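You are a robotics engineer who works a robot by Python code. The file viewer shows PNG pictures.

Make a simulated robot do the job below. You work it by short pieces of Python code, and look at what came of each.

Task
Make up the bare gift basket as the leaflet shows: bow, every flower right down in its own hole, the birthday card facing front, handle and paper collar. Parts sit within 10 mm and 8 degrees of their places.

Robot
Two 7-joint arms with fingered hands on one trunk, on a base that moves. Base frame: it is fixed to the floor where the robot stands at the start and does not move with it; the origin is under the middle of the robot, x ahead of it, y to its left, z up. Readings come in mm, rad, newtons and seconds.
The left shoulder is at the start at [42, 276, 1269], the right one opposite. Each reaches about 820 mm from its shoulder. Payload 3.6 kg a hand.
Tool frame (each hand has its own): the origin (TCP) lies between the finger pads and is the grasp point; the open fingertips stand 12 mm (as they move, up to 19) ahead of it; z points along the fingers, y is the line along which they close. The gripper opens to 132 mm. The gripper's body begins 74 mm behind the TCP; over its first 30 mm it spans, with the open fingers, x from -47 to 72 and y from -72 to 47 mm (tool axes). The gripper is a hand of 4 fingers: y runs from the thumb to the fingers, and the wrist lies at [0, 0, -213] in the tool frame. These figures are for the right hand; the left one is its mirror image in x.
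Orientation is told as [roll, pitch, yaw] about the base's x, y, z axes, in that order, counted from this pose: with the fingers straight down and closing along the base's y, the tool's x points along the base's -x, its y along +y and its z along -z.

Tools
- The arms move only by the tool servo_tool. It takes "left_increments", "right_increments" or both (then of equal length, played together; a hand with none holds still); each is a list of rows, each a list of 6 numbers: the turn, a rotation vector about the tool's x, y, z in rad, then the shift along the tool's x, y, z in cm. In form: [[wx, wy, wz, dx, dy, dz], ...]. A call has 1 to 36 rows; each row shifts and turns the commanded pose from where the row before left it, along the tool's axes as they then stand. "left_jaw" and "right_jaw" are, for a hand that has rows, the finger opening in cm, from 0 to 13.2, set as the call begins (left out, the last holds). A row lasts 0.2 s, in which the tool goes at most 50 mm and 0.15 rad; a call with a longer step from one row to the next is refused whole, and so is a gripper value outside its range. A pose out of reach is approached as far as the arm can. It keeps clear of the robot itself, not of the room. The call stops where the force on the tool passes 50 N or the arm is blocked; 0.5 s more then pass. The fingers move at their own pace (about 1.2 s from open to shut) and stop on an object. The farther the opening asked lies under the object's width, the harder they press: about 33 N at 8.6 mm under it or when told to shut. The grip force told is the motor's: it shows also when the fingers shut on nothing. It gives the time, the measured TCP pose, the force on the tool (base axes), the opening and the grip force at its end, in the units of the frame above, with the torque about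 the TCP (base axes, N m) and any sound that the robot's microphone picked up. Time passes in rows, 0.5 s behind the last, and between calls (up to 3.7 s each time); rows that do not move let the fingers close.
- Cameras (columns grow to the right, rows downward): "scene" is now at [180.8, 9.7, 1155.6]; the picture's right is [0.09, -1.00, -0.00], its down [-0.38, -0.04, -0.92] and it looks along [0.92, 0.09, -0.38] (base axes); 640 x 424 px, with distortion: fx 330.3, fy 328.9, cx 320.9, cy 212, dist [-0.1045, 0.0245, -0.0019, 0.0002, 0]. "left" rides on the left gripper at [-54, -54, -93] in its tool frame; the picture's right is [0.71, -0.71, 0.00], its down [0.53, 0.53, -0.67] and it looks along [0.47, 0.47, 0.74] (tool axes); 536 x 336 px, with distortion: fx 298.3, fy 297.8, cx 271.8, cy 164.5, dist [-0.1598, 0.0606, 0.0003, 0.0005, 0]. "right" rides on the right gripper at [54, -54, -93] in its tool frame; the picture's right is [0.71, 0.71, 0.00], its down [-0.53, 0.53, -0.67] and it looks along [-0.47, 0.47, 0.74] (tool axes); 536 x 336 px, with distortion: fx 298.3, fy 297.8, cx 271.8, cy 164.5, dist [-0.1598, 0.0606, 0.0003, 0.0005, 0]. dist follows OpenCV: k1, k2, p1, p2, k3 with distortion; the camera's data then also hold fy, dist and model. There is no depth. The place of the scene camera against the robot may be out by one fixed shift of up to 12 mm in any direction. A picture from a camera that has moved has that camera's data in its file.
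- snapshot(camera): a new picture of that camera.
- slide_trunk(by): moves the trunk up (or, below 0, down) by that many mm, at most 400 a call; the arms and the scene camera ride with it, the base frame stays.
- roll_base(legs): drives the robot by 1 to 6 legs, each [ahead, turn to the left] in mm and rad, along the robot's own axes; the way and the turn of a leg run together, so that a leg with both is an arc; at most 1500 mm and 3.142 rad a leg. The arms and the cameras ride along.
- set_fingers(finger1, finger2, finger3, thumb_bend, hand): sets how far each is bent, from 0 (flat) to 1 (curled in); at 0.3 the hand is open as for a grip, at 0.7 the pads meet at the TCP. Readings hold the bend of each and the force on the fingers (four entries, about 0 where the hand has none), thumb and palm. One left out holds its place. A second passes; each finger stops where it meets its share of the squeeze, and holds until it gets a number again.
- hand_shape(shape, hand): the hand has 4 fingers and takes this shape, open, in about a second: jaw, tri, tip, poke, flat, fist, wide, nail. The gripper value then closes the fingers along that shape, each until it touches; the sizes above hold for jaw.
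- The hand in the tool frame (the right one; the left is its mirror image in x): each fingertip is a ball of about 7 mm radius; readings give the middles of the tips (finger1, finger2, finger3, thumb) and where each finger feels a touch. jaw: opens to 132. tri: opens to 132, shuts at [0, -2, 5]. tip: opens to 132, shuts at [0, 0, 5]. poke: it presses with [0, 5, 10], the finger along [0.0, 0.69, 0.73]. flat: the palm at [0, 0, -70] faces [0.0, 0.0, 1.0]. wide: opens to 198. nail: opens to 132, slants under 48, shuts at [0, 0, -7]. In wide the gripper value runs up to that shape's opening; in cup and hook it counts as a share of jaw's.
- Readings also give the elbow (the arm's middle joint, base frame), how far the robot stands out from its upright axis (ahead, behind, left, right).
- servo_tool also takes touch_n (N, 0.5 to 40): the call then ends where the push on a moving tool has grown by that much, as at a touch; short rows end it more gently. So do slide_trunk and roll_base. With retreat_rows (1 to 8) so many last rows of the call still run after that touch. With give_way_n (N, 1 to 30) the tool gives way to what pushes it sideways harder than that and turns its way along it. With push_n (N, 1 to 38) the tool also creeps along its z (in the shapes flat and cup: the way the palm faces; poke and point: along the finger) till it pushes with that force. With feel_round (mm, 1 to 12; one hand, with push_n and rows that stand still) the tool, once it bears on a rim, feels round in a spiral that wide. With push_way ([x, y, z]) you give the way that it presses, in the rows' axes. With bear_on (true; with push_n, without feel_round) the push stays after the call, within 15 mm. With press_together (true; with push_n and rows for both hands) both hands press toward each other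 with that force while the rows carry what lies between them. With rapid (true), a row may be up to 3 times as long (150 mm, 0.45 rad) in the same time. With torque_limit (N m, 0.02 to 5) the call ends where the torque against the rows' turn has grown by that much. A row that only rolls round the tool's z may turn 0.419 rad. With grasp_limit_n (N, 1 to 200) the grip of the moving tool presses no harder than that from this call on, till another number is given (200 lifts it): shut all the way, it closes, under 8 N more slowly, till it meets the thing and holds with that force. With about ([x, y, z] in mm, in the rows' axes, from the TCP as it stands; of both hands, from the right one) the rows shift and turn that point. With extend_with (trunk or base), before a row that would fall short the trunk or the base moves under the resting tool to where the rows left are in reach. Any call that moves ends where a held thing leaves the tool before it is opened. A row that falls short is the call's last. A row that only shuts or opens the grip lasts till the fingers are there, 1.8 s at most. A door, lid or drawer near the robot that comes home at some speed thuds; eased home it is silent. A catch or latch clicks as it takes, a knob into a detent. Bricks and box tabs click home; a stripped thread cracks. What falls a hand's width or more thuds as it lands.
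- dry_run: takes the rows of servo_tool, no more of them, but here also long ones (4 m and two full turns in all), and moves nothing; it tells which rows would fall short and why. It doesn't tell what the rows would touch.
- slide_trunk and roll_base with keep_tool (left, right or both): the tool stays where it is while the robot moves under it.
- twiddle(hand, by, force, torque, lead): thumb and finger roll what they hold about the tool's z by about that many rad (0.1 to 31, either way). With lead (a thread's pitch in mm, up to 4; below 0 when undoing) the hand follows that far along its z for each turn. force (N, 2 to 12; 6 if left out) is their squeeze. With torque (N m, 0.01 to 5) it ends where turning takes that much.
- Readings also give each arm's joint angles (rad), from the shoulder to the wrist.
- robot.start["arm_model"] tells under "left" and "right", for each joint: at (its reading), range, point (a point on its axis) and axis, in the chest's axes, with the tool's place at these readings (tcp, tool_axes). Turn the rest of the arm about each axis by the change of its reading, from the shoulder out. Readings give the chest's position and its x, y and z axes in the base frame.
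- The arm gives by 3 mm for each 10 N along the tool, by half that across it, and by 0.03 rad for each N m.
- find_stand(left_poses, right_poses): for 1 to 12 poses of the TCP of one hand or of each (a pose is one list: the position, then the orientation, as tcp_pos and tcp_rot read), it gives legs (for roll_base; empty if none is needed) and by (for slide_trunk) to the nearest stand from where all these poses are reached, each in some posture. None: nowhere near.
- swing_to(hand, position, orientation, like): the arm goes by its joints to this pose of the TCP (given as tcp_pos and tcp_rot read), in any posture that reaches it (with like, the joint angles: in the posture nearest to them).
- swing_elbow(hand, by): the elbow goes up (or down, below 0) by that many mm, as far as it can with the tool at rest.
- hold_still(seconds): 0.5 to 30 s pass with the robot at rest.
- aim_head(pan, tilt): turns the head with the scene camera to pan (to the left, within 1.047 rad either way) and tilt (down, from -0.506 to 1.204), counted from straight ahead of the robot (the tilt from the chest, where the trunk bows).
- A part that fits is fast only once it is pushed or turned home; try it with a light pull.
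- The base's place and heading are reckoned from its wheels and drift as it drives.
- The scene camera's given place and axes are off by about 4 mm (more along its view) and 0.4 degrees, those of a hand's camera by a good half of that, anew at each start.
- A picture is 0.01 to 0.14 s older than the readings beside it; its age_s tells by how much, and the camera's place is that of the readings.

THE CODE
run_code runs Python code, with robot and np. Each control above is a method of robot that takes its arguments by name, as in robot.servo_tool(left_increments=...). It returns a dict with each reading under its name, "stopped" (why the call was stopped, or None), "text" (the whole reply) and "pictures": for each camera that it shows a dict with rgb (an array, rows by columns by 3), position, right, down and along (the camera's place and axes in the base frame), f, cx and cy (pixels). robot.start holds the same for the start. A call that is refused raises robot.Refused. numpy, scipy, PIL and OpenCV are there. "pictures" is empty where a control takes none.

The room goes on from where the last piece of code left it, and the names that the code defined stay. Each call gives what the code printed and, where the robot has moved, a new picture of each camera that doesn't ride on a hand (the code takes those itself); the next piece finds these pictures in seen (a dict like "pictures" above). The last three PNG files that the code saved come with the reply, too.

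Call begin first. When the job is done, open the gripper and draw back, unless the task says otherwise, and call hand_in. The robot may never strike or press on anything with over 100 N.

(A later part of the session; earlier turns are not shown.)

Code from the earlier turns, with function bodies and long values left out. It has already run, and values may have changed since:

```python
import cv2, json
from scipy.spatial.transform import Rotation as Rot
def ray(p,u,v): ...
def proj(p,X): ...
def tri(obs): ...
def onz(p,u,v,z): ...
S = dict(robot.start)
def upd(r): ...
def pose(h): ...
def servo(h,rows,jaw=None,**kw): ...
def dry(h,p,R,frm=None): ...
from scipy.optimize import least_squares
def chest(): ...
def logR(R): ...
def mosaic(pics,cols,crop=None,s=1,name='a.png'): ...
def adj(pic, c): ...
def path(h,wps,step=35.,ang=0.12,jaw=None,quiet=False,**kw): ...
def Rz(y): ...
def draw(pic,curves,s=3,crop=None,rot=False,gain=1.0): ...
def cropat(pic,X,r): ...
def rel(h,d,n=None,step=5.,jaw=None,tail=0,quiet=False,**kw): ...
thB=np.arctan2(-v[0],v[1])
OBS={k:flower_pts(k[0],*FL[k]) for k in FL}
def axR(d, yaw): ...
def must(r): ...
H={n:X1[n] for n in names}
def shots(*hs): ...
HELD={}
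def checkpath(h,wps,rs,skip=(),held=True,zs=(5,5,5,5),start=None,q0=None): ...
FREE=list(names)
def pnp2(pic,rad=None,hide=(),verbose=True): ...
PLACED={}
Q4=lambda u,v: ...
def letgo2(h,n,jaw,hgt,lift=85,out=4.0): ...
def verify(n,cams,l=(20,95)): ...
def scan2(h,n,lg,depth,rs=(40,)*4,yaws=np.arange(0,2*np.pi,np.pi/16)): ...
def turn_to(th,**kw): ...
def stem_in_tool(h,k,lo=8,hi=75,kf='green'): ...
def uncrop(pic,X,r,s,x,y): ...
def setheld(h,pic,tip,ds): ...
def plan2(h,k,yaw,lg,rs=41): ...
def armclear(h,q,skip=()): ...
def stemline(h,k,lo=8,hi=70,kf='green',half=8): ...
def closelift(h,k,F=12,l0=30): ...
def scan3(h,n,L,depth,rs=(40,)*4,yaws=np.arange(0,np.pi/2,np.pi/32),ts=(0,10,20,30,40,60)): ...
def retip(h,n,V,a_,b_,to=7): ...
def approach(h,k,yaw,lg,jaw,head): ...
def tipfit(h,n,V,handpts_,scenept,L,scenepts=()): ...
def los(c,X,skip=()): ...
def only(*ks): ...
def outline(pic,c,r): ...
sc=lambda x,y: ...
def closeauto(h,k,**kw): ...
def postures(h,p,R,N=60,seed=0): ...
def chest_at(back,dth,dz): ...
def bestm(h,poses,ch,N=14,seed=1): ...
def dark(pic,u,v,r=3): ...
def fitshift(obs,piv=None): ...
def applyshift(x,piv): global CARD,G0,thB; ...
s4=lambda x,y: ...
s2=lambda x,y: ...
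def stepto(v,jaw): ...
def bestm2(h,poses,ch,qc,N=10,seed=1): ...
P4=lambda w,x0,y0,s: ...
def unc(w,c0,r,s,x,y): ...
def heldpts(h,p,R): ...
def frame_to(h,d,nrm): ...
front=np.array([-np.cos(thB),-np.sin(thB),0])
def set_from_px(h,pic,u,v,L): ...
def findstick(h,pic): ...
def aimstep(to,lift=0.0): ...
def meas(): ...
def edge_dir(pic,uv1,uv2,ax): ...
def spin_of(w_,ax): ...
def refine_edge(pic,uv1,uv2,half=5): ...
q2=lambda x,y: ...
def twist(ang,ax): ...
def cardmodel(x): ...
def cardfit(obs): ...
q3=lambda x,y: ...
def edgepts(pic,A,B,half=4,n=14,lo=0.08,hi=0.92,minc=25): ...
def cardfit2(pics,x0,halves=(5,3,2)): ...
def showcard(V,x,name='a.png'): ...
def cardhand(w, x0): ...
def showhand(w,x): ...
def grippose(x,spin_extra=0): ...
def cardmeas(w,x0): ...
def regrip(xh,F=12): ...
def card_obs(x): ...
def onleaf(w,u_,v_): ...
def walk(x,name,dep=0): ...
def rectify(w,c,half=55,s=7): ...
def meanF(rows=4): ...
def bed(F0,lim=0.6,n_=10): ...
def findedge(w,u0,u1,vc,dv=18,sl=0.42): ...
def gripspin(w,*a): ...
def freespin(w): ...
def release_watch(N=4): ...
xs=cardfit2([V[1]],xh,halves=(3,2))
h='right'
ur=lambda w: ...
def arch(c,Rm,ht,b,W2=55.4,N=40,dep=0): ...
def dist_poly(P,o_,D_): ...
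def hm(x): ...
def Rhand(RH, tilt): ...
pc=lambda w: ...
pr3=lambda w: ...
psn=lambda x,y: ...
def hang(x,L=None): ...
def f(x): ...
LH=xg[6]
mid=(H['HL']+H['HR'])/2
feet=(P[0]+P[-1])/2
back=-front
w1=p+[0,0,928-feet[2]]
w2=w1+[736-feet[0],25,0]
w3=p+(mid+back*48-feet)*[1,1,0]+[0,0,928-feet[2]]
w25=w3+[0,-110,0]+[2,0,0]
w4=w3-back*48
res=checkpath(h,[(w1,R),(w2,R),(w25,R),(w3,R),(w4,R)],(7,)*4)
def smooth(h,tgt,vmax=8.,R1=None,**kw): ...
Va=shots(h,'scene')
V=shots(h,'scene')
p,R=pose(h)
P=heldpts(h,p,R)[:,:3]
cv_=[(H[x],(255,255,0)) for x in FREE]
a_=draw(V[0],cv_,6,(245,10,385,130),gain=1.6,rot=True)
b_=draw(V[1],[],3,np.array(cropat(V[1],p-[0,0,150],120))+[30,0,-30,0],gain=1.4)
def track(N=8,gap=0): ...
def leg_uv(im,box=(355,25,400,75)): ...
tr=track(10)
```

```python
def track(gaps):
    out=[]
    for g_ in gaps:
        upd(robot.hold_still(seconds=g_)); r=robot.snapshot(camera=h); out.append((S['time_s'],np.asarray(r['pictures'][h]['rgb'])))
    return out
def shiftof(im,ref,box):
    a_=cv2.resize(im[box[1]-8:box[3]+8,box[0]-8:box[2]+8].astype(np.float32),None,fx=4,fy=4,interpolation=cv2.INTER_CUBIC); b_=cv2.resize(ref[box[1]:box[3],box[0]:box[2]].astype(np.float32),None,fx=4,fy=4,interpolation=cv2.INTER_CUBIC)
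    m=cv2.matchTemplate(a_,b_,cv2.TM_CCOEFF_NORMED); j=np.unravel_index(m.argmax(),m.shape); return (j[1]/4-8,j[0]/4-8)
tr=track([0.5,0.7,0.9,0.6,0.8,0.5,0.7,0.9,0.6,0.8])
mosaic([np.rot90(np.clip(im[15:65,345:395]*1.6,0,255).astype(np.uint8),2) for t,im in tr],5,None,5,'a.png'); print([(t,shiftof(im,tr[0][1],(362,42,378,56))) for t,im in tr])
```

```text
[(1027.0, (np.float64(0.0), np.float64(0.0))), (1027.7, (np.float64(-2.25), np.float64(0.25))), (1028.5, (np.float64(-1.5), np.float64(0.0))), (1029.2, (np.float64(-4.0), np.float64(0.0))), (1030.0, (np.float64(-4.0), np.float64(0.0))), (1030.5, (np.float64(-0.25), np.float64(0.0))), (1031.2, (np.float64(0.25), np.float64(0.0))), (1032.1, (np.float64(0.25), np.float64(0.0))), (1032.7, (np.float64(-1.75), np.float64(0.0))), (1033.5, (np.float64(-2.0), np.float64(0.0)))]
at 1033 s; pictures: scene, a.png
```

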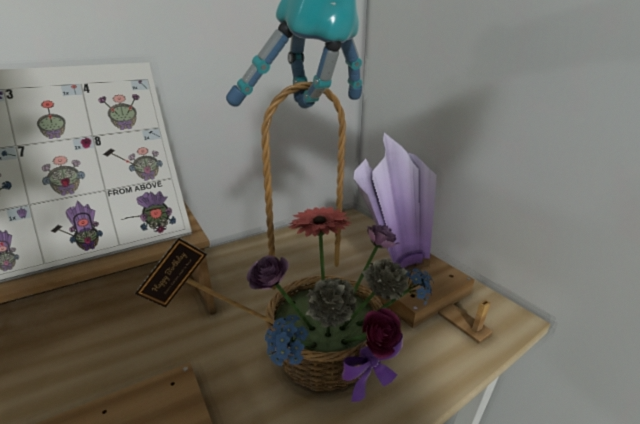

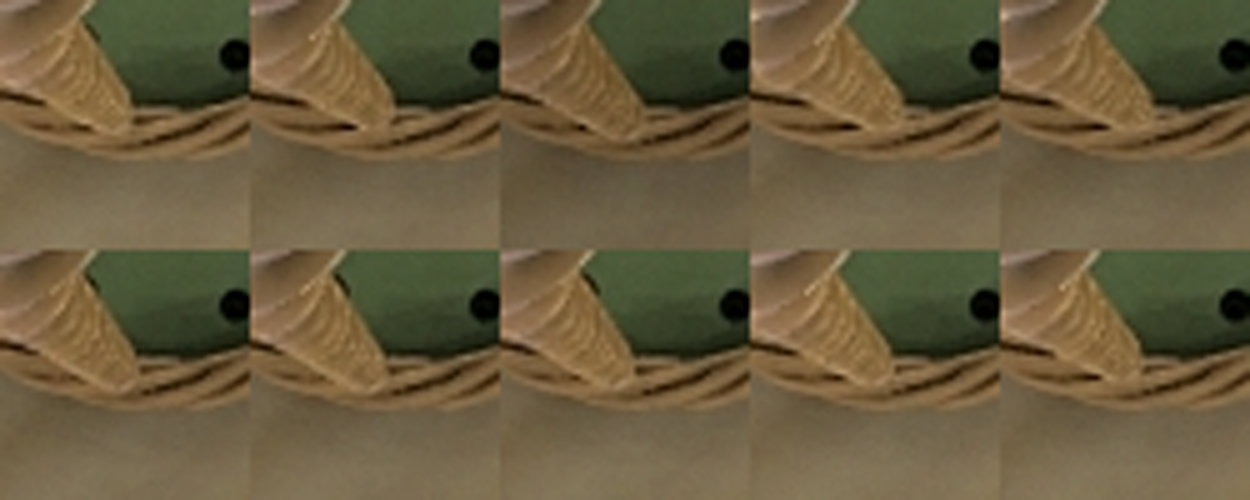

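```python
def pnpm(pic,ob):
    s=least_squares(lambda x: np.concatenate([(proj(adj(pic,x),H[n_])[0]-np.array(uv))/0.3 for n_,uv in ob]+[x[:3]/0.003,x[3:]/1.5]),np.zeros(6),x_scale=[.01]*3+[1]*3)
    cur=adj(pic,s.x); print('  pnp res',(s.fun[:-6]*0.3).round(1),'shift',(cur['position']-pic['position']).round(1),np.degrees(s.x[:3]).round(2)); return cur
u6=lambda x,y:(384-((x+.5)/6-.5),129-((y+.5)/6-.5))
w0=V[0]; wc=pnpm(w0,[('OL',dark(w0,*u6(394,321),5)),('OR',dark(w0,*u6(223,456),5)),('HL',u6(421,147))])
cS=np.array(cropat(V[1],p-[0,0,150],120))+[30,0,-30,0]; psn=lambda x,y:(V[1],cS[0]+(x-840+.5)/3-.5,cS[1]+(y+.5)/3-.5); pn=lambda x,y:(wc,*u6(x,y))
rays=[ray(*pn(*x)) for x in [(610,85),(565,128),(535,165),(50,475),(330,48),(200,143),(80,255)]]+[ray(*psn(*x)) for x in [(1008,480),(1000,330),(992,150),(1015,50),(1195,40),(1220,130),(1215,300),(1208,460)]]
tipr=[(-1,ray(*pn(90,530))),(-1,ray(*psn(1205,521)))]
def f(x):
    P=hang(x,LH); r=[dist_poly(P,*r_)*(1.5 if i<4 else 0.7) for i,r_ in enumerate(rays)]
    for j,(i,(o_,D_)) in enumerate(tipr): v=P[i]-o_; r+=list((v-D_*(v@D_))*(2.0 if j==0 else 0.7))
    return np.array(r)
s=least_squares(f,np.r_[p+R@HELD[h]['top'],0.1,0,0],x_scale=[1,1,1,.01,.01,.01],loss='soft_l1'); xg=s.x; P=hang(xg,LH); print(xg.round(3),s.fun.round(1),'top in tool',(R.T@(xg[:3]-p)).round(1)); print(P[0],P[-1],H['HL'],H['HR'])
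hd=lambda a_,b_:np.arctan2((b_-a_)[0],-(b_-a_)[1]); print('headings',hd(P[0],P[-1]),hd(H['HL'],H['HR']))
a_=draw(wc,[(P,(0,255,0)),(P[0],(255,0,0)),(P[-1],(255,0,0))]+[(H[x],(255,255,0)) for x in FREE],6,(245,10,385,130),gain=1.6,rot=True); b_=draw(V[1],[(P,(0,255,0))],3,cS,gain=1.4); mosaic([np.hstack([a_,b_])],1,None,1,'a.png')
```

```text
pnp res [ 0.2  0.3 -0.5 -0.7  0.2  0.4] shift [0.9 0.3 0.8] [-0.03  0.   -0.22]
[ 728.817  -52.843 1197.912    0.094   -0.006    0.005] [ 1.7  0.3  0.1  2.5  0.7  0.   0.3  0.8  1.3  2.   1.2  1.6  0.   0.5  0.3  0.1 -0.4 -0.  -0.9  0.7 -1.6] top in tool [  0.9  -2.1 -12.7]
[725.202   3.716 926.217] [ 735.586 -106.595  925.708] [700.969   1.093 878.779] [ 712.261 -109.156  878.635]
headings 0.09384923728682631 0.10206928436575655
at 1033 s; pictures: a.png
```

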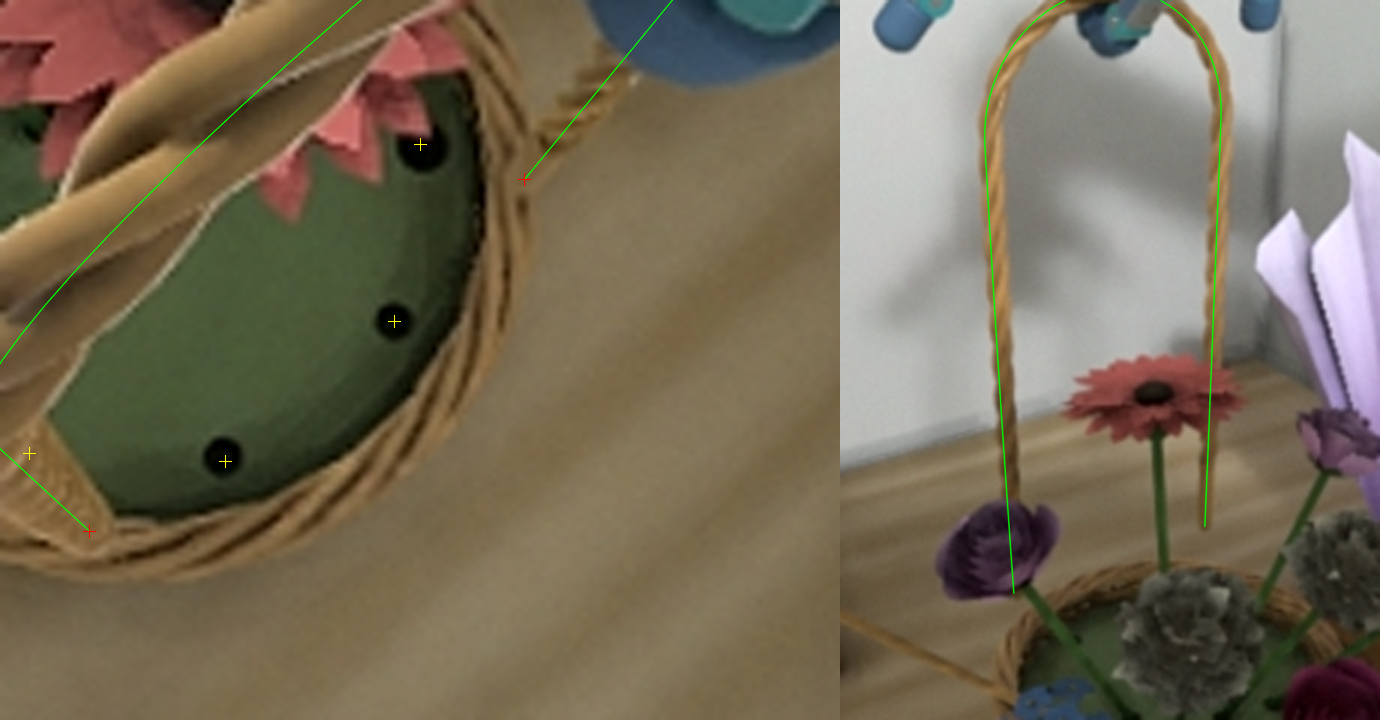

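```python
feet=(P[0]+P[-1])/2+[0,-0.7,0]; HELD[h]['feet']=R.T@(feet-p); HELD[h]['pts']=np.c_[(P-p)@R,np.full(len(P),5.)]
p,R=pose(h); f0=p+R@HELD[h]['feet']
smooth(h,p+(mid-f0)*[1,1,0],2.5); p,R=pose(h); f0=p+R@HELD[h]['feet']
smooth(h,p+(mid+[0,0,10]-f0),3.5,touch_n=1.5); p,R=pose(h); print(p+R@HELD[h]['feet']-mid)
ws=[]
for g_ in (0.5,0.6,0.7,0.5,0.6,0.7): upd(robot.hold_still(seconds=g_)); ws.append(shots(h)[0])
c=proj(ws[0],H['HR'])[0].round().astype(int); print(c)
mosaic([draw(w,[(H[x],(255,255,0)) for x in FREE],8,(c[0]-42,c[1]-16,c[0]+16,c[1]+22),gain=1.8,rot=True) for w in ws],3,None,1,'a.png')
```

```text
right at [ 708.6  -53.9 1185.5] [0.3, -0.1, -1.2]
right at [ 706.6  -54.4 1148.4] [0.2, 0.4, -0.5]
[-1.221 -0.808 10.255]
[368  39]
at 1047 s; pictures: scene, a.png
```

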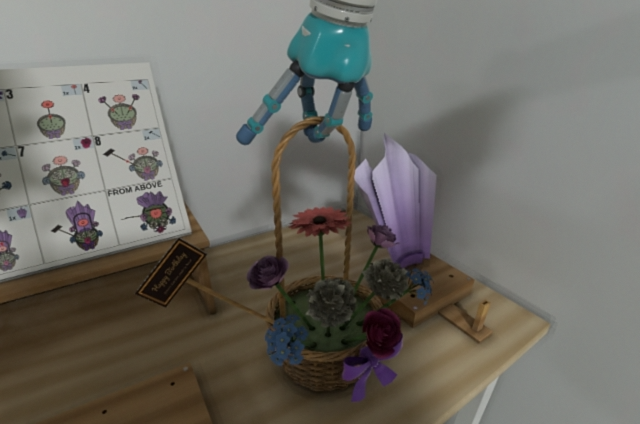

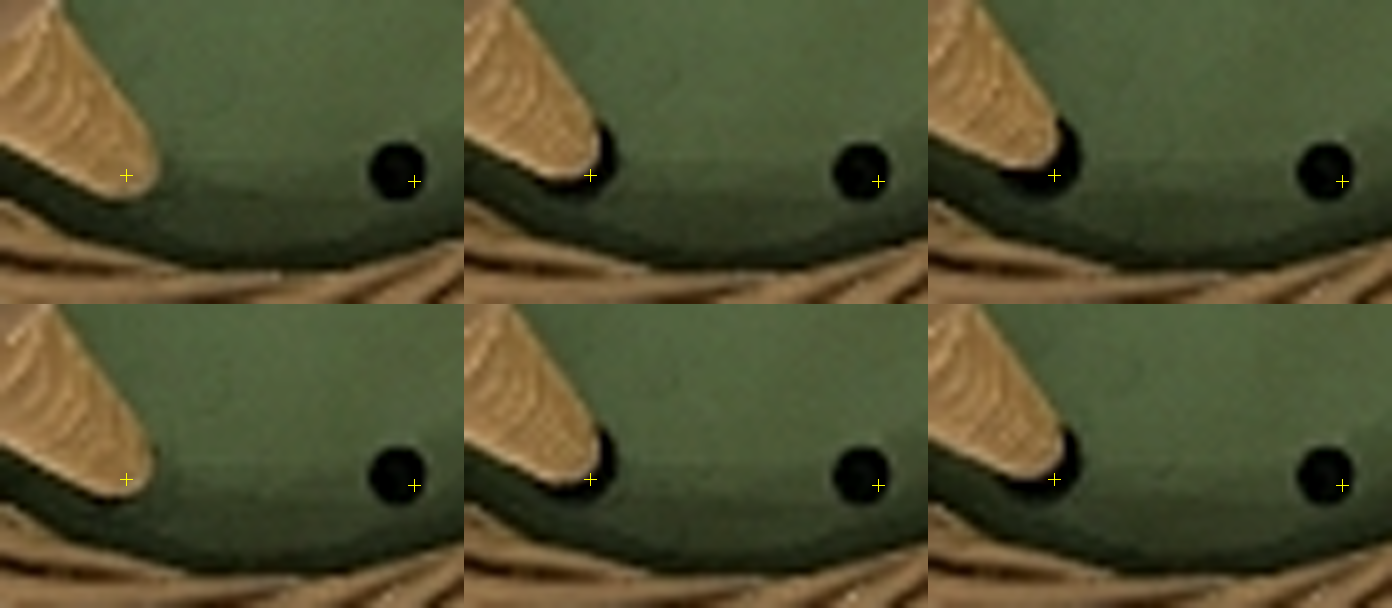

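```python
p0=pose(h)[0]
r=rel(h,[0,0,-14],step=0.6,touch_n=1.5,tail=2)
V=shots(h,'scene'); p,R=pose(h); c=proj(V[0],H['HR'])[0].round().astype(int)
a_=draw(V[0],[],4,(230,0,410,180),gain=1.6,rot=True); b_=draw(V[1],[],3,cropat(V[1],p-[0,0,130],120),gain=1.4); mosaic([np.hstack([a_,b_])],1,None,1,'a.png')
```

```text
right moved [  1.   -0.3 -12.9] at [ 707.7  -54.7 1135.7] F [0.3, 0.1, 0.7] ff [0.1, 0.0, 0.1, 0.0, 0.0, 0.1] w 0.0 g 15.3 stop None
at 1053 s; pictures: scene, a.png
```

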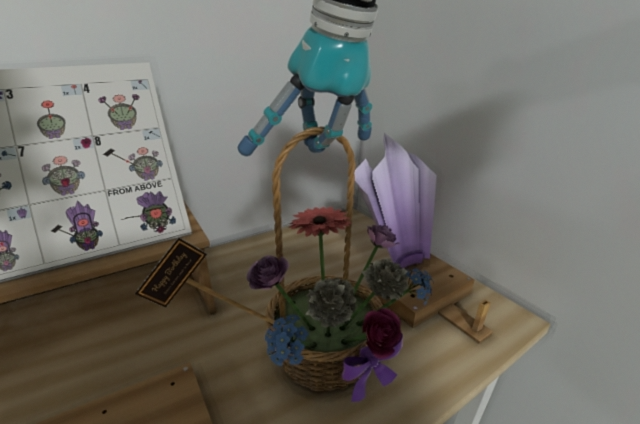

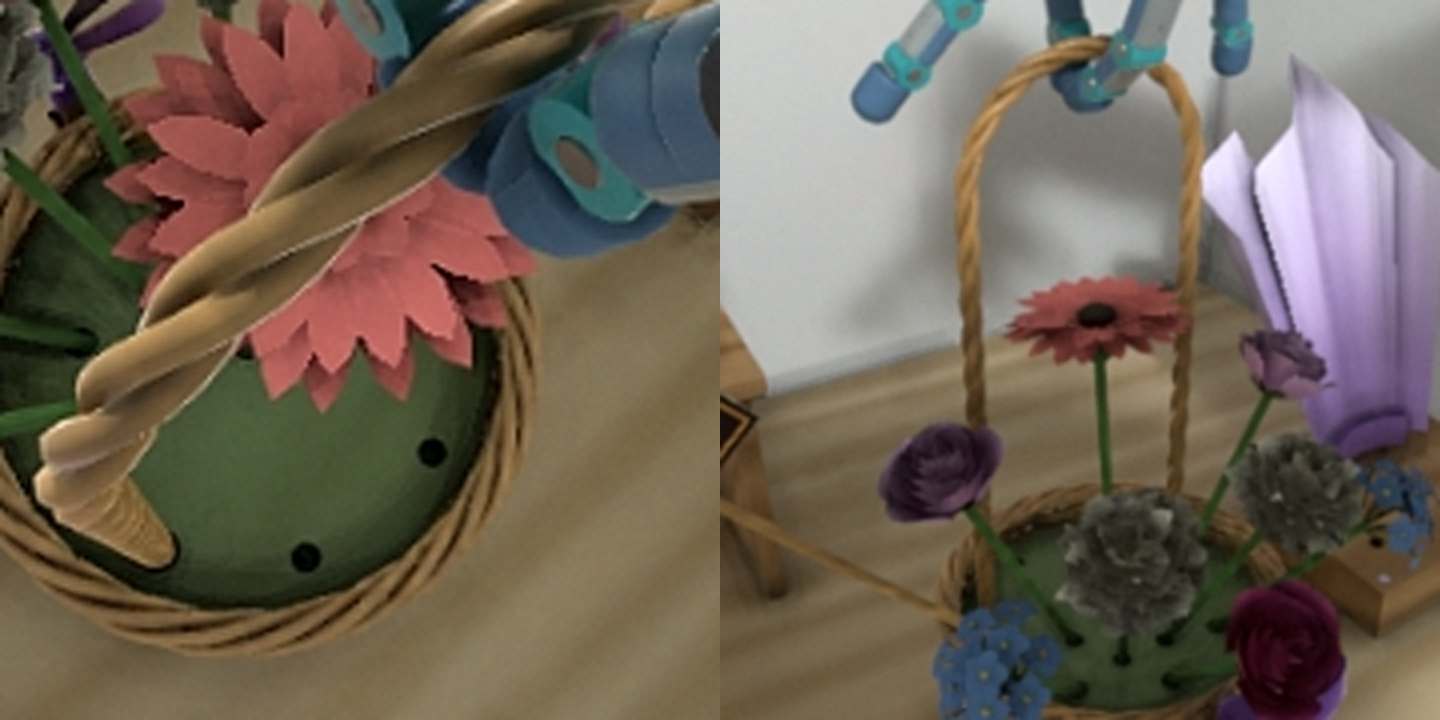

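```python
ims=[draw(V[0],[],2,(200,60,410,240),gain=1.6,rot=True)]; ss=[V[1]]
for i in range(3):
    r=rel(h,[0,0,-10],step=1.0,touch_n=1.5,tail=1); V=shots(h,'scene'); p,R=pose(h); print('feet depth if following',(p+R@HELD[h]['feet']-mid).round(1))
    ims.append(draw(V[0],[],2,(200,60,410,240),gain=1.6,rot=True)); ss.append(V[1])
    if r['stopped']: break
mosaic(ims,2,None,1,'a.png'); mosaic([draw(w,[],3,(260,100,380,200),gain=1.4) for w in ss],4,None,1,'b.png')
```

```text
right moved [-0.7  0.4 -8.4] at [ 707.   -54.4 1127.3] F [-0.1, -1.4, -0.7] ff [0.0, 0.0, 0.0, 0.0, 0.0, 0.1] w 0.0 g 14.9 stop None
feet depth if following [ -0.8  -1.  -10.5]
right moved [  1.5   0.2 -12.4] at [ 708.5  -54.4 1115.2] F [0.0, -0.2, -0.8] ff [0.0, 0.0, 0.0, 0.1, 0.1, 0.0] w 0.0 g 14.9 stop None
feet depth if following [ -0.   -0.2 -22.8]
right moved [-1.9  1.1 -9.7] at [ 706.5  -53.4 1105.6] F [-0.3, 0.4, -0.5] ff [0.0, 0.0, 0.0, 0.1, 0.0, 0.1] w 0.0 g 15.4 stop None
feet depth if following [ -1.4   0.8 -32.4]
at 1062 s; pictures: scene, a.png, b.png
```

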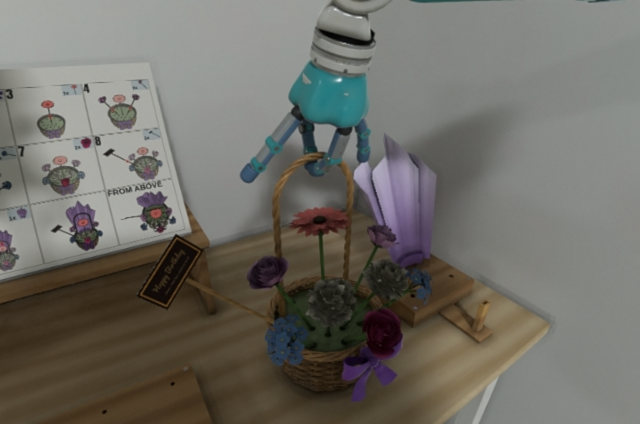

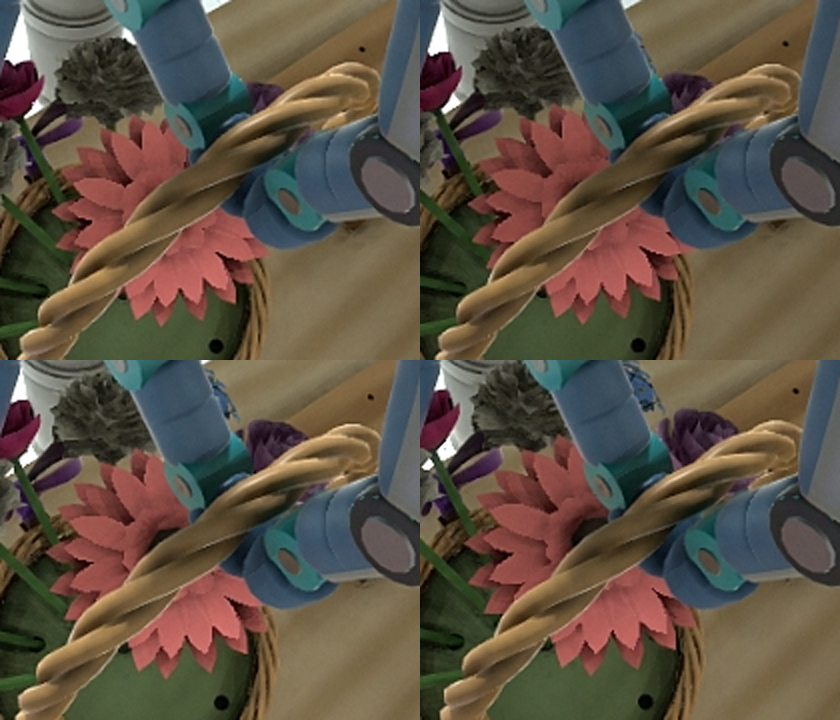

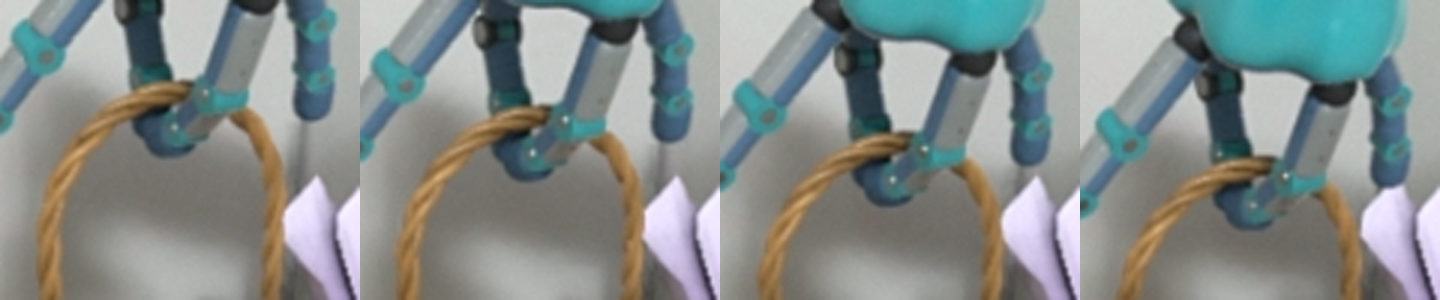

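```python
ims=[]; ss=[]
for i in range(2):
    r=rel(h,[0,0,-5],step=0.7,touch_n=1.5,tail=1); V=shots(h,'scene'); p,R=pose(h); print('feet depth if following',(p+R@HELD[h]['feet']-mid).round(1))
    ims.append(draw(V[0],[],2,(200,60,410,240),gain=1.6,rot=True)); ss.append(V[1])
mosaic(ims+[draw(w,[(mid+[0,0,LH-z_],(255,0,0)) for z_ in (25,35,45)],4,(265,110,370,200),gain=1.4) for w in ss],2,None,1,'a.png')
print(cardfit2([V[1]],np.r_[xs[:2],np.radians(15),xs[3]],halves=(3,2)))
```

```text
right moved [ 0.2 -0.5  0.2] at [ 706.7  -54.1 1105.9] F [0.3, 0.5, -0.2] ff [0.0, 0.0, 0.1, 0.1, 0.0, 0.0] w 0.0 g 15.0 stop stopped in row 4 (right hand): the held thing left the tool; the commanded pose is now the measured one
feet depth if following [ -1.1  -0.4 -32.1]
right moved [ 1.7 -1.1 -6.4] at [ 708.4  -55.1 1099.6] F [-0.1, -0.7, 0.0] ff [0.0, 0.0, 0.0, 0.0, 0.0, 0.1] w 0.0 g 14.8 stop None
feet depth if following [  0.5  -1.3 -38.5]
droop [ 3.7 -4.5] spin 15.0 depth 50.0 total 15.8 med res 0.27 offs [ 0.1 -0.1  0. ]
[ 0.065 -0.079  0.261 49.964]
at 1066 s; pictures: scene, a.png
```

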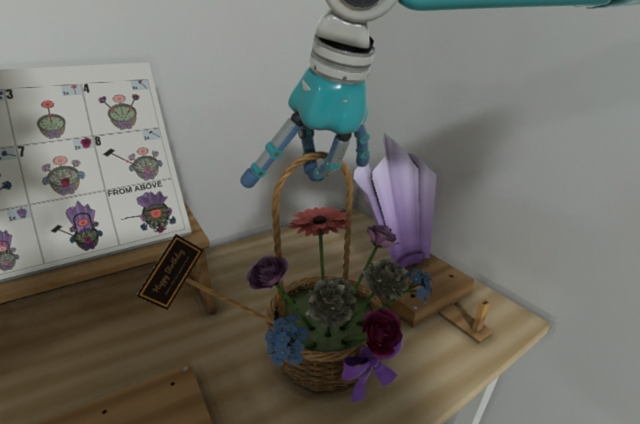

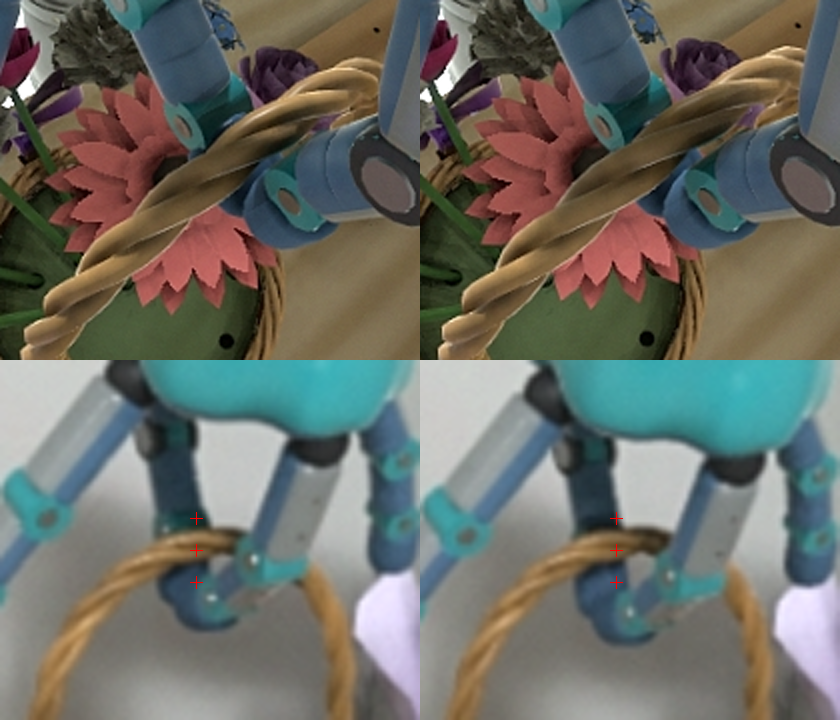

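```python
FREE.remove('HL'); FREE.remove('HR'); HH=HELD.pop(h)
rel(h,front*6,step=0.8,tail=2)
for j in (1.0,2.0,3.0,4.5,6.5): servo(h,[[0]*6]*3,j)
print(S[h+'_finger forces']); p,R=pose(h)
must(rel(h,[-6,0,55],step=5,touch_n=1.5))
V=shots(h,'scene')
a_=draw(V[0],[],2,(80,0,440,336),gain=1.6,rot=True); b_=draw(V[1],[],3,cropat(V[1],mid+[0,0,110],112),gain=1.4); mosaic([np.hstack([a_,b_])],1,None,1,'a.png')
```

```text
right moved [-7.8  0.3 -0.9] at [ 700.5  -54.6 1098.7] F [0.5, 0.3, 0.4] ff [0.0, 0.0, 0.0, 0.1, 0.1, 0.1] w 0.0 g 15.0 stop None
[0.1, 0.1, 0.2, 0.0, 0.1, 0.0]
right moved [-5.9 -1.3 55.3] at [ 694.7  -55.7 1154. ] F [-0.4, -0.1, 0.3] ff [0.0, 0.1, 0.0, 0.1, 0.0, 0.0] w 64.4 g 0.0 stop None
at 1078 s; pictures: scene, a.png
```

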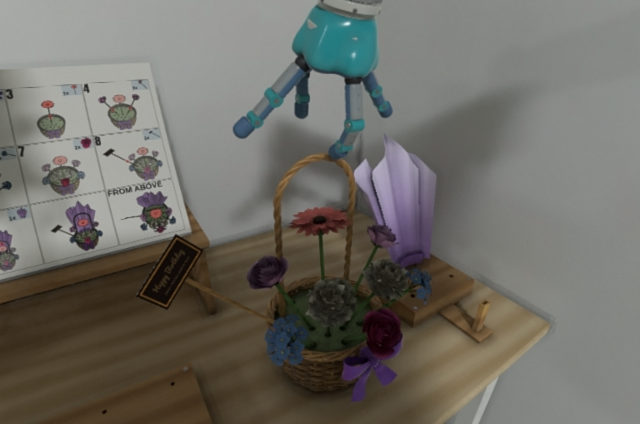

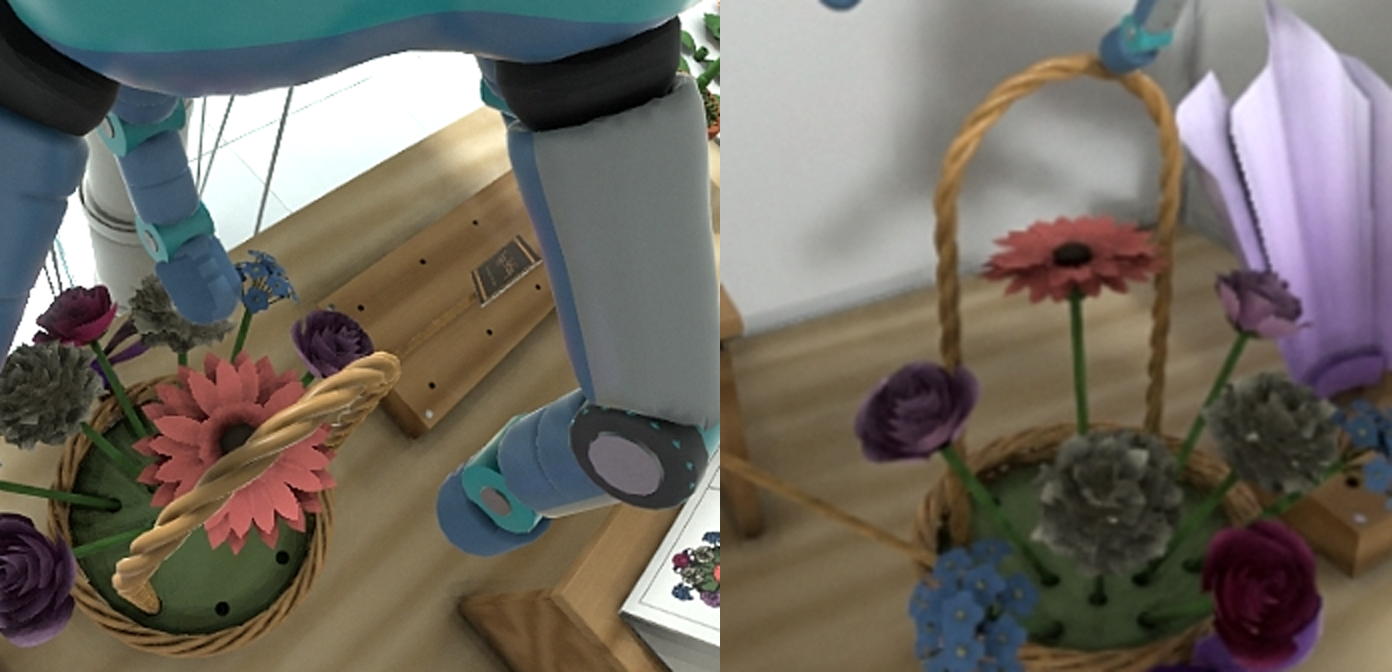

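```python
pn=lambda x,y:(V[0],439-((x+.5)/2-.5),335-((y+.5)/2-.5)); cS=cropat(V[1],mid+[0,0,110],112); psn=lambda x,y:(V[1],cS[0]+(x-720+.5)/3-.5,cS[1]+(y+.5)/3-.5)
rays=[ray(*pn(*x)) for x in [(340,400),(280,436),(220,485),(170,530),(148,603),(350,425)]]+[ray(*psn(*x)) for x in [(955,350),(948,250),(950,170),(985,110),(1030,75),(1075,65),(1150,98),(1170,160),(1163,290),(1154,420)]]
def hplaced(x):
    Rm=Rot.from_euler('zyx',[thB,x[0],x[1]]).as_matrix() if False else Rot.from_rotvec([0,0,thB]).as_matrix()@Rot.from_euler('yx',x[:2]).as_matrix()
    return arch(mid+[x[3],x[4],-18]-Rm@[0,0,x[2]-18],Rm,LH,55.5,55.4)
s=least_squares(lambda x:np.r_[[dist_poly(hplaced(x),*r_) for r_ in rays],x[3:]/1.0],[-0.04,0,33,0,0],x_scale=[.01,.01,1,1,1],loss='soft_l1'); print('lean deg',np.degrees(s.x[:2]).round(1),'depth',s.x[2].round(1),s.x[3:].round(1),np.abs(s.fun).mean().round(2))
Ph=hplaced(s.x); OBS['pH']=np.c_[Ph,np.full(len(Ph),5.)]; print(Ph[45]); PLACED['H']=s.x
upd(robot.hand_shape(shape='jaw',hand=h)); p,R=pose(h)
Rv=Rz(-0.65); wps=[(p+[0,-40,25],R),(np.array([690,-250,1130.]),Rz(0.4)),(np.array([690,-297,1050.]),Rv)]
checkpath(h,wps,(73,)*4); r=dry(h,[w[0] for w in wps],[w[1] for w in wps])
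```

```text
lean deg [-2.3 -0.7] depth 30.6 [-0.1 -1.4] 0.9
[ 696.181  -55.667 1119.842]
   [ 695.  -96. 1179.] (41.1, 'pH') ikerr 0.0 jm 0.65 q [ 1.44  0.92 -1.19  1.71 -1.79  1.36  0.84] wrist [ 614. -103. 1376.]
   [ 690. -250. 1130.] (34.7, 'pH') ikerr 0.0 jm 0.42 q [ 1.36  0.94 -1.19  1.19 -1.56  1.59  1.53] wrist [ 690. -250. 1343.]
   [ 690. -297. 1050.] (73.3, 'collar') ikerr 0.0 jm 0.43 q [ 1.23  0.91 -1.22  1.05 -1.61  1.45  2.43] wrist [ 690. -297. 1263.]
every row is in reach
right fingertips at the last pose, as now bent (base frame): [[630.0, -251.0, 1045.0], [733.0, -239.0, 1044.0], [748.0, -341.0, 1045.0], [645.0, -354.0, 1044.0]]
at 1079 s; pictures: scene
```

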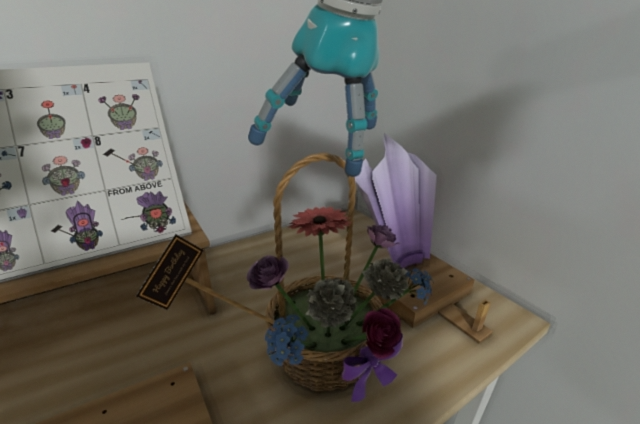

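```python
wps[0]=(p+[0,-20,40],R); must(path(h,wps,step=22,ang=0.13,jaw=13.2)); upd(robot.aim_head(pan=-0.55,tilt=0.5))
CV=shots(h,'scene'); print(S['right_elbow'])
mosaic([draw(CV[0],[],3,(90,0,450,300),gain=1.2,rot=True)],1,None,1,'a.png'); mosaic([draw(CV[1],[],5,cropat(CV[1],np.array([800,-290,950.]),85),gain=1.2)],1,None,1,'b.png')
```

```text
right at [ 687.4 -296.3 1050.3] err [-2.6  0.7  0.3] angerr 0.28 F [0.8, 0.1, 0.0] w 131.5 stop None q [ 1.22  0.92 -1.2   1.07 -1.62  1.46  2.45]
[400.5, -331.5, 1299.4]
at 1085 s; pictures: scene, a.png, b.png
```

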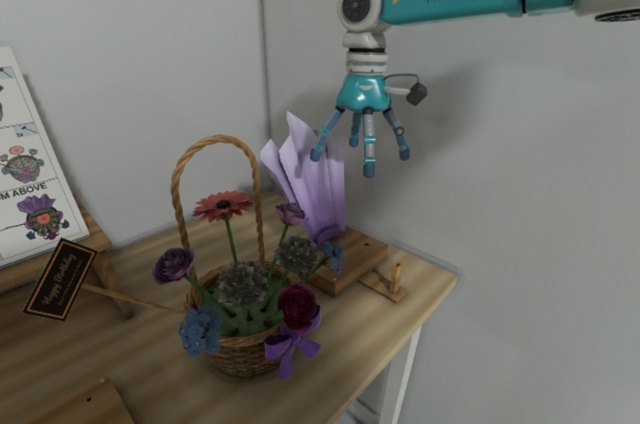

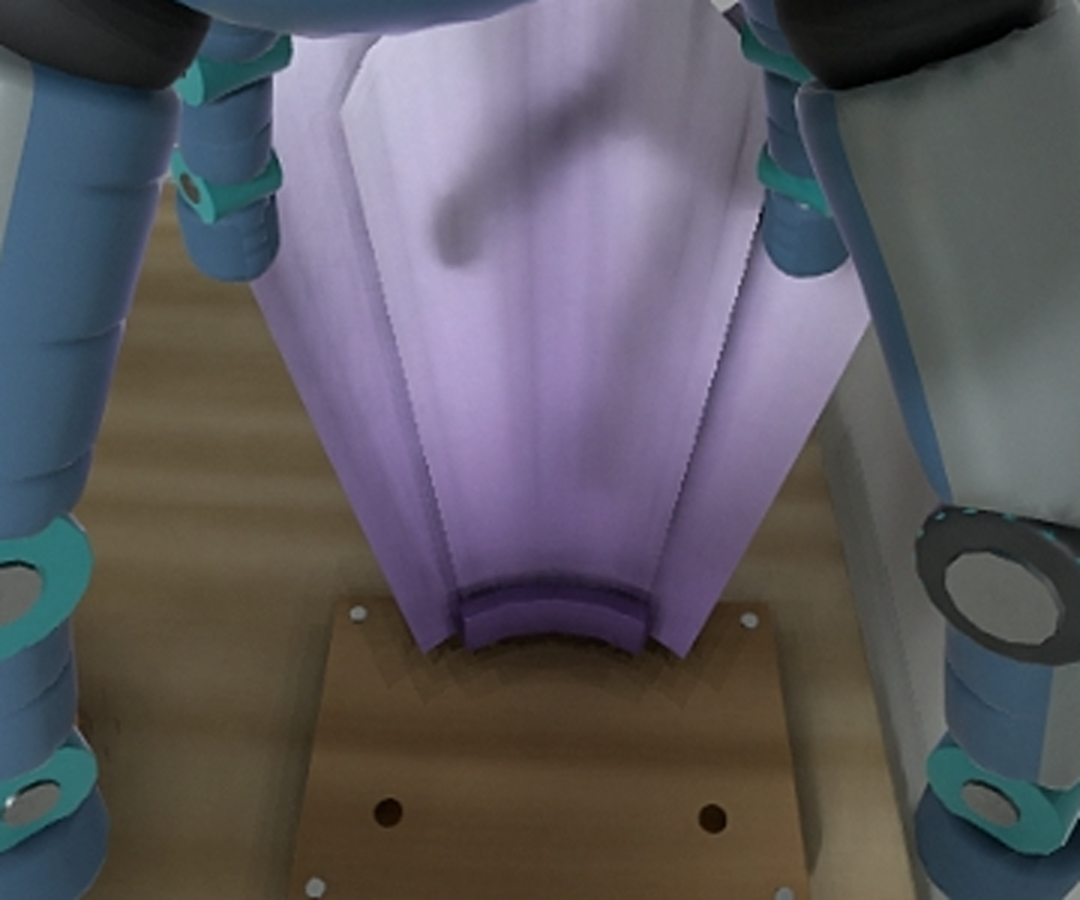

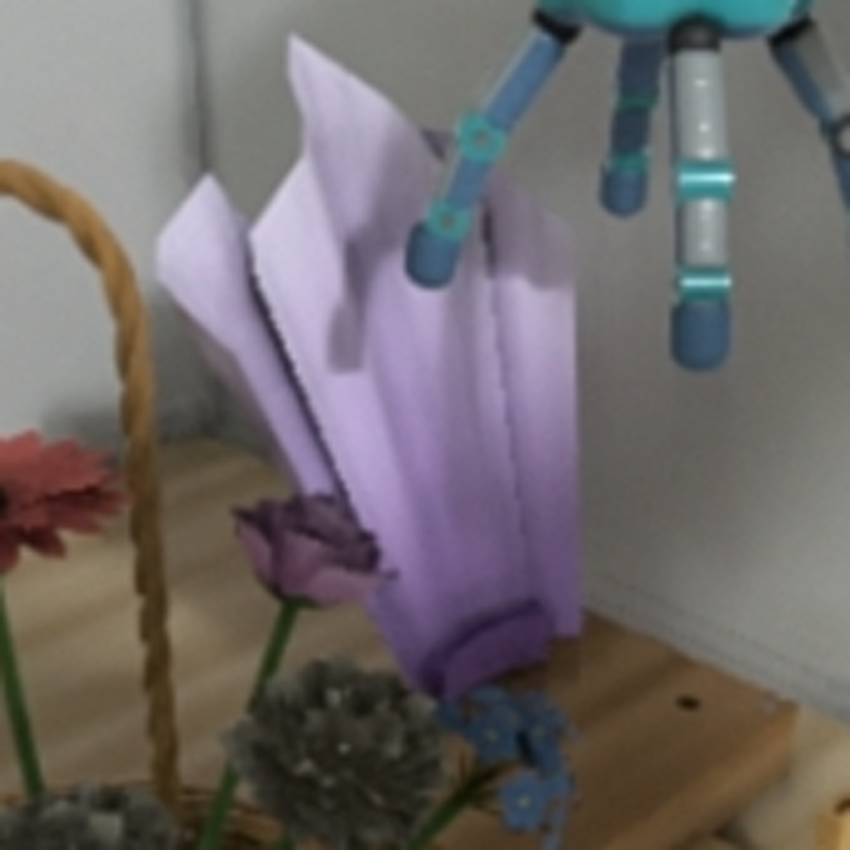

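```python
p,R=pose(h); wps=[(np.array([640,-280,1120.]),R),(np.array([520,-200,1180.]),Rz(1.0))]
checkpath(h,wps,(73,)*4); must(path(h,wps,step=22,ang=0.13))
upd(robot.aim_head(pan=-0.1,tilt=1.2)); Vd=shots(h,'scene','left'); print(S['stands out'],S['robot x, y, heading'])
mosaic([draw(Vd[0],[],2,None,gain=1.0),draw(Vd[2],[],2,None,gain=1.0)],1,None,1,'a.png')
```

```text
[ 640. -280. 1120.] (92.1, 'pPR') ikerr 0.0 jm 0.38 q [ 1.25  1.12 -1.15  1.43 -1.56  1.56  2.62] wrist [ 640. -280. 1333.]
   [ 520. -200. 1180.] (102.2, 'pH') ikerr 0.0 jm 0.37 q [ 1.26  1.34 -1.02  2.06 -1.41  1.64  1.42] wrist [ 520. -200. 1393.]
right at [ 521.1 -199.3 1181.9] err [1.1 0.7 1.9] angerr 0.26 F [0.5, 0.2, 0.3] w 131.5 stop None q [ 1.27  1.34 -1.03  2.07 -1.41  1.64  1.43]
[469.0, 251.0, 557.0, 600.0] [180.2, 162.1, -0.162]
at 1091 s; pictures: scene, a.png
```

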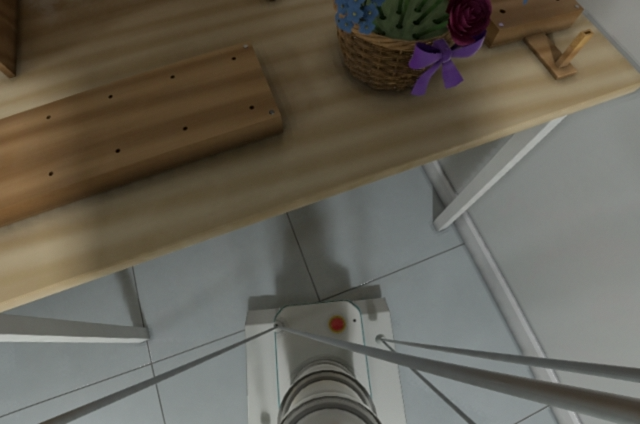

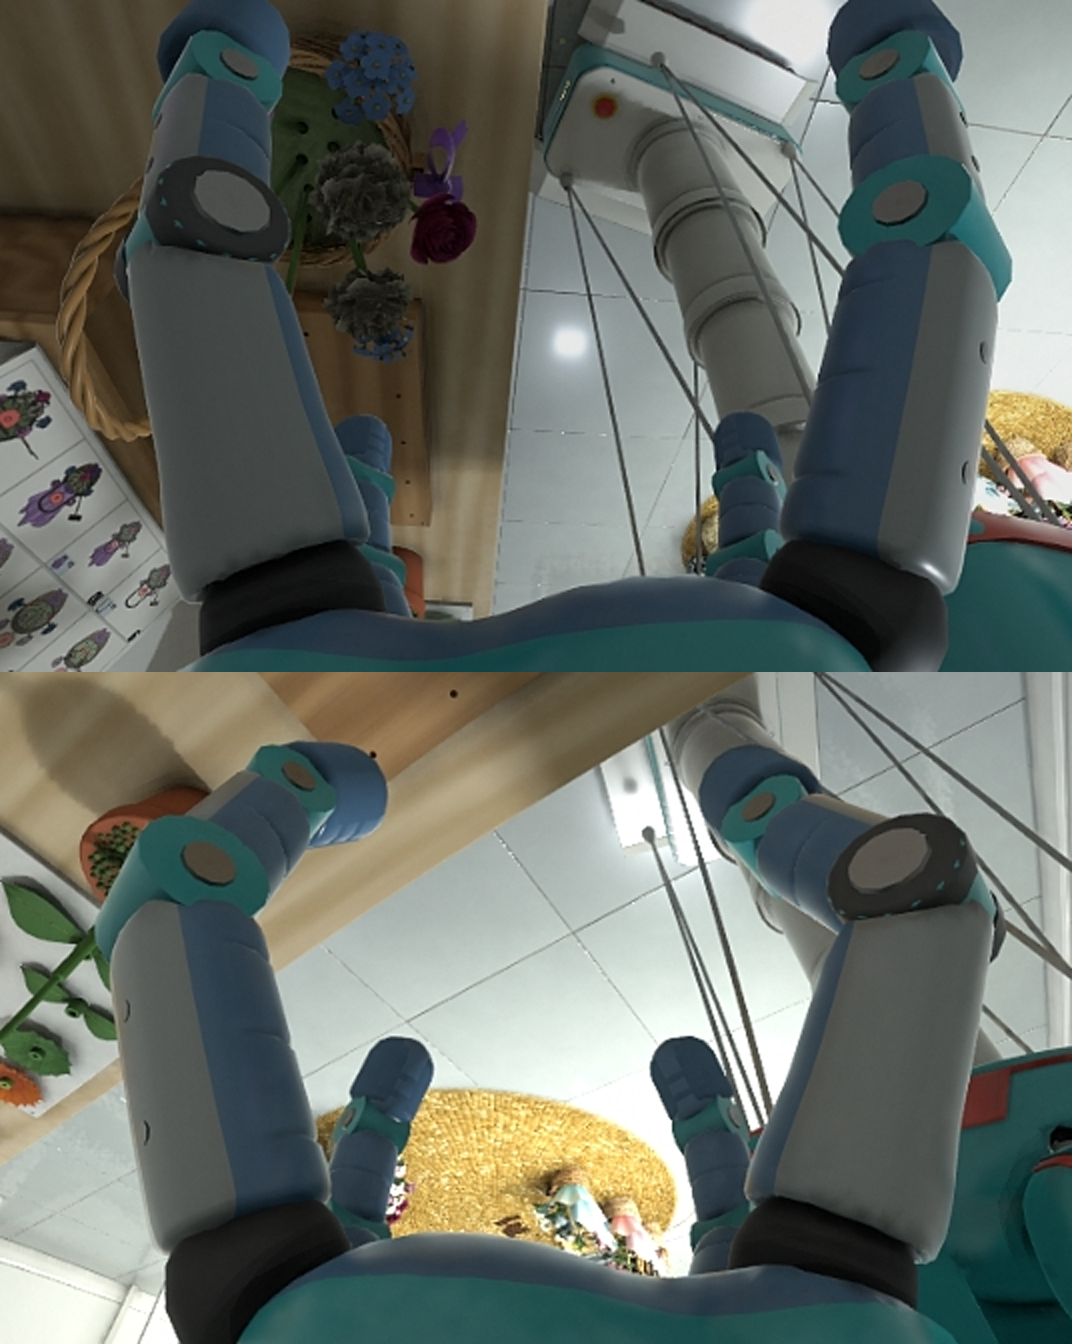

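```python
w=Vd[1]
print('legs',onz(w,440,226,0).round(),onz(w,145,335,0).round(),'edge',onz(w,300,209,800).round(),onz(w,560,117,800).round(),onz(w,10,306,800).round())
print('rod foot R',tri([(w,381,339),(Vd[0],659/2,58/2)]),'rod foot L',tri([(w,279,326),(Vd[0],567/2,180/2)]))
print('base corners',[onz(w,*uv,z_).round() for uv in ((247,312),(386,300)) for z_ in (100,250)])
ch0=chest(); print(ch0[0],w['position'],S['trunk travel left (down, up)'])
def chest_pose(x,y,th,dz):
    x0,y0,t0=S['robot x, y, heading']; Q=Rot.from_rotvec([0,0,th-t0]).as_matrix(); return (np.array([x,y,0])+Q@(ch0[0]-[x0,y0,0])+[0,0,dz],Q@ch0[1])
us_=Rot.from_rotvec([0,0,0.105]).apply([np.sin(0.44),0,np.cos(0.44)])
for yaw in (0.105-np.pi/4,0.105+np.pi/4,0.105+3*np.pi/4,0.105+5*np.pi/4):
  Rc_=axR(us_,yaw); pk=np.array([857,-286,1060.]); pl=np.array([825,-41,1103.])
  for x,y,th,dz in ((250,140,0.6,70),(290,130,0.45,70),(300,100,0.3,70)):
    b=bestm2(h,[(pk,Rc_),(pk+[0,0,110],Rc_),(pl+[0,0,65],Rc_),(pl,Rc_)],chest_pose(x,y,th,dz),[1.2,0.8,-1.1,1.2,-1.6,1.6,1.9-yaw],N=3); print(round(yaw,2),(x,y,th),b[0],b[1] and (b[1][0],b[1][2]))
```

```text
legs [ 594. -401.    0.] [475. 719.   0.] edge [470. 127. 800.] [ 514. -266.  800.] [436. 480. 800.]
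rod foot R (array([278.084, -17.246, 239.098]), [1.1, 1.1]) rod foot L (array([380.192, 236.143, 254.786]), [0.2, 0.2])
base corners [array([456., 341., 100.]), array([437., 313., 250.]), array([382., -92., 100.]), array([373., -59., 250.])]
[ 184.1  165.8 1317.4] [ 321.383  141.643 1163.809] [-595.0, 81.0]
-0.68 (250, 140, 0.6) 0.04 (array([ 0.55,  1.45, -1.  ,  0.85, -1.31,  1.61,  2.31]), array([ 1.56,  1.47, -1.94,  1.5 , -0.95,  1.47,  2.97]))
-0.68 (290, 130, 0.45) 0.11 (array([ 0.69,  1.36, -1.  ,  1.02, -1.43,  1.65,  2.47]), array([ 1.86,  1.16, -2.35,  1.51, -0.71,  1.29,  2.9 ]))
-0.68 (300, 100, 0.3) 0.13 (array([ 0.96,  1.13, -1.19,  0.93, -1.46,  1.69,  2.52]), array([ 1.89,  0.8 , -2.39,  1.31, -0.5 ,  1.3 ,  2.81]))
0.89 (250, 140, 0.6) 0.27 (array([ 0.67,  1.47, -1.24,  0.86, -1.18,  1.55,  0.72]), array([ 0.98,  1.46, -1.11,  1.5 , -1.2 ,  1.72,  1.53]))
0.89 (290, 130, 0.45) 0.23 (array([ 0.8 ,  1.39, -1.23,  1.03, -1.31,  1.58,  0.88]), array([ 1.11,  1.25, -1.14,  1.52, -1.24,  1.75,  1.63]))
0.89 (300, 100, 0.3) 0.16 (array([ 0.99,  1.14, -1.27,  0.94, -1.41,  1.66,  0.94]), array([ 1.26,  0.94, -1.2 ,  1.32, -1.29,  1.8 ,  1.63]))
2.46 (250, 140, 0.6) 0.27 (array([ 0.67,  1.47, -1.24,  0.86, -1.18,  1.55, -0.85]), array([ 0.98,  1.46, -1.11,  1.49, -1.2 ,  1.72, -0.04]))
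2.46 (290, 130, 0.45) 0.23 (array([ 0.8 ,  1.39, -1.23,  1.03, -1.31,  1.58, -0.69]), array([ 1.11,  1.25, -1.14,  1.52, -1.24,  1.75,  0.06]))
2.46 (300, 100, 0.3) 0.16 (array([ 0.99,  1.14, -1.27,  0.94, -1.41,  1.66, -0.63]), array([ 1.26,  0.94, -1.2 ,  1.32, -1.29,  1.8 ,  0.06]))
4.03 (250, 140, 0.6) 0.27 (array([ 0.67,  1.47, -1.24,  0.86, -1.18,  1.55, -2.42]), array([ 0.98,  1.46, -1.11,  1.49, -1.2 ,  1.72, -1.61]))
4.03 (290, 130, 0.45) 0.23 (array([ 0.8 ,  1.39, -1.23,  1.03, -1.31,  1.58, -2.26]), array([ 1.11,  1.25, -1.14,  1.52, -1.24,  1.75, -1.51]))
4.03 (300, 100, 0.3) 0.16 (array([ 0.99,  1.14, -1.27,  0.94, -1.41,  1.66, -2.2 ]), array([ 1.26,  0.94, -1.2 ,  1.32, -1.29,  1.8 , -1.51]))
at 1091 s; pictures: none, as the robot has not moved
```

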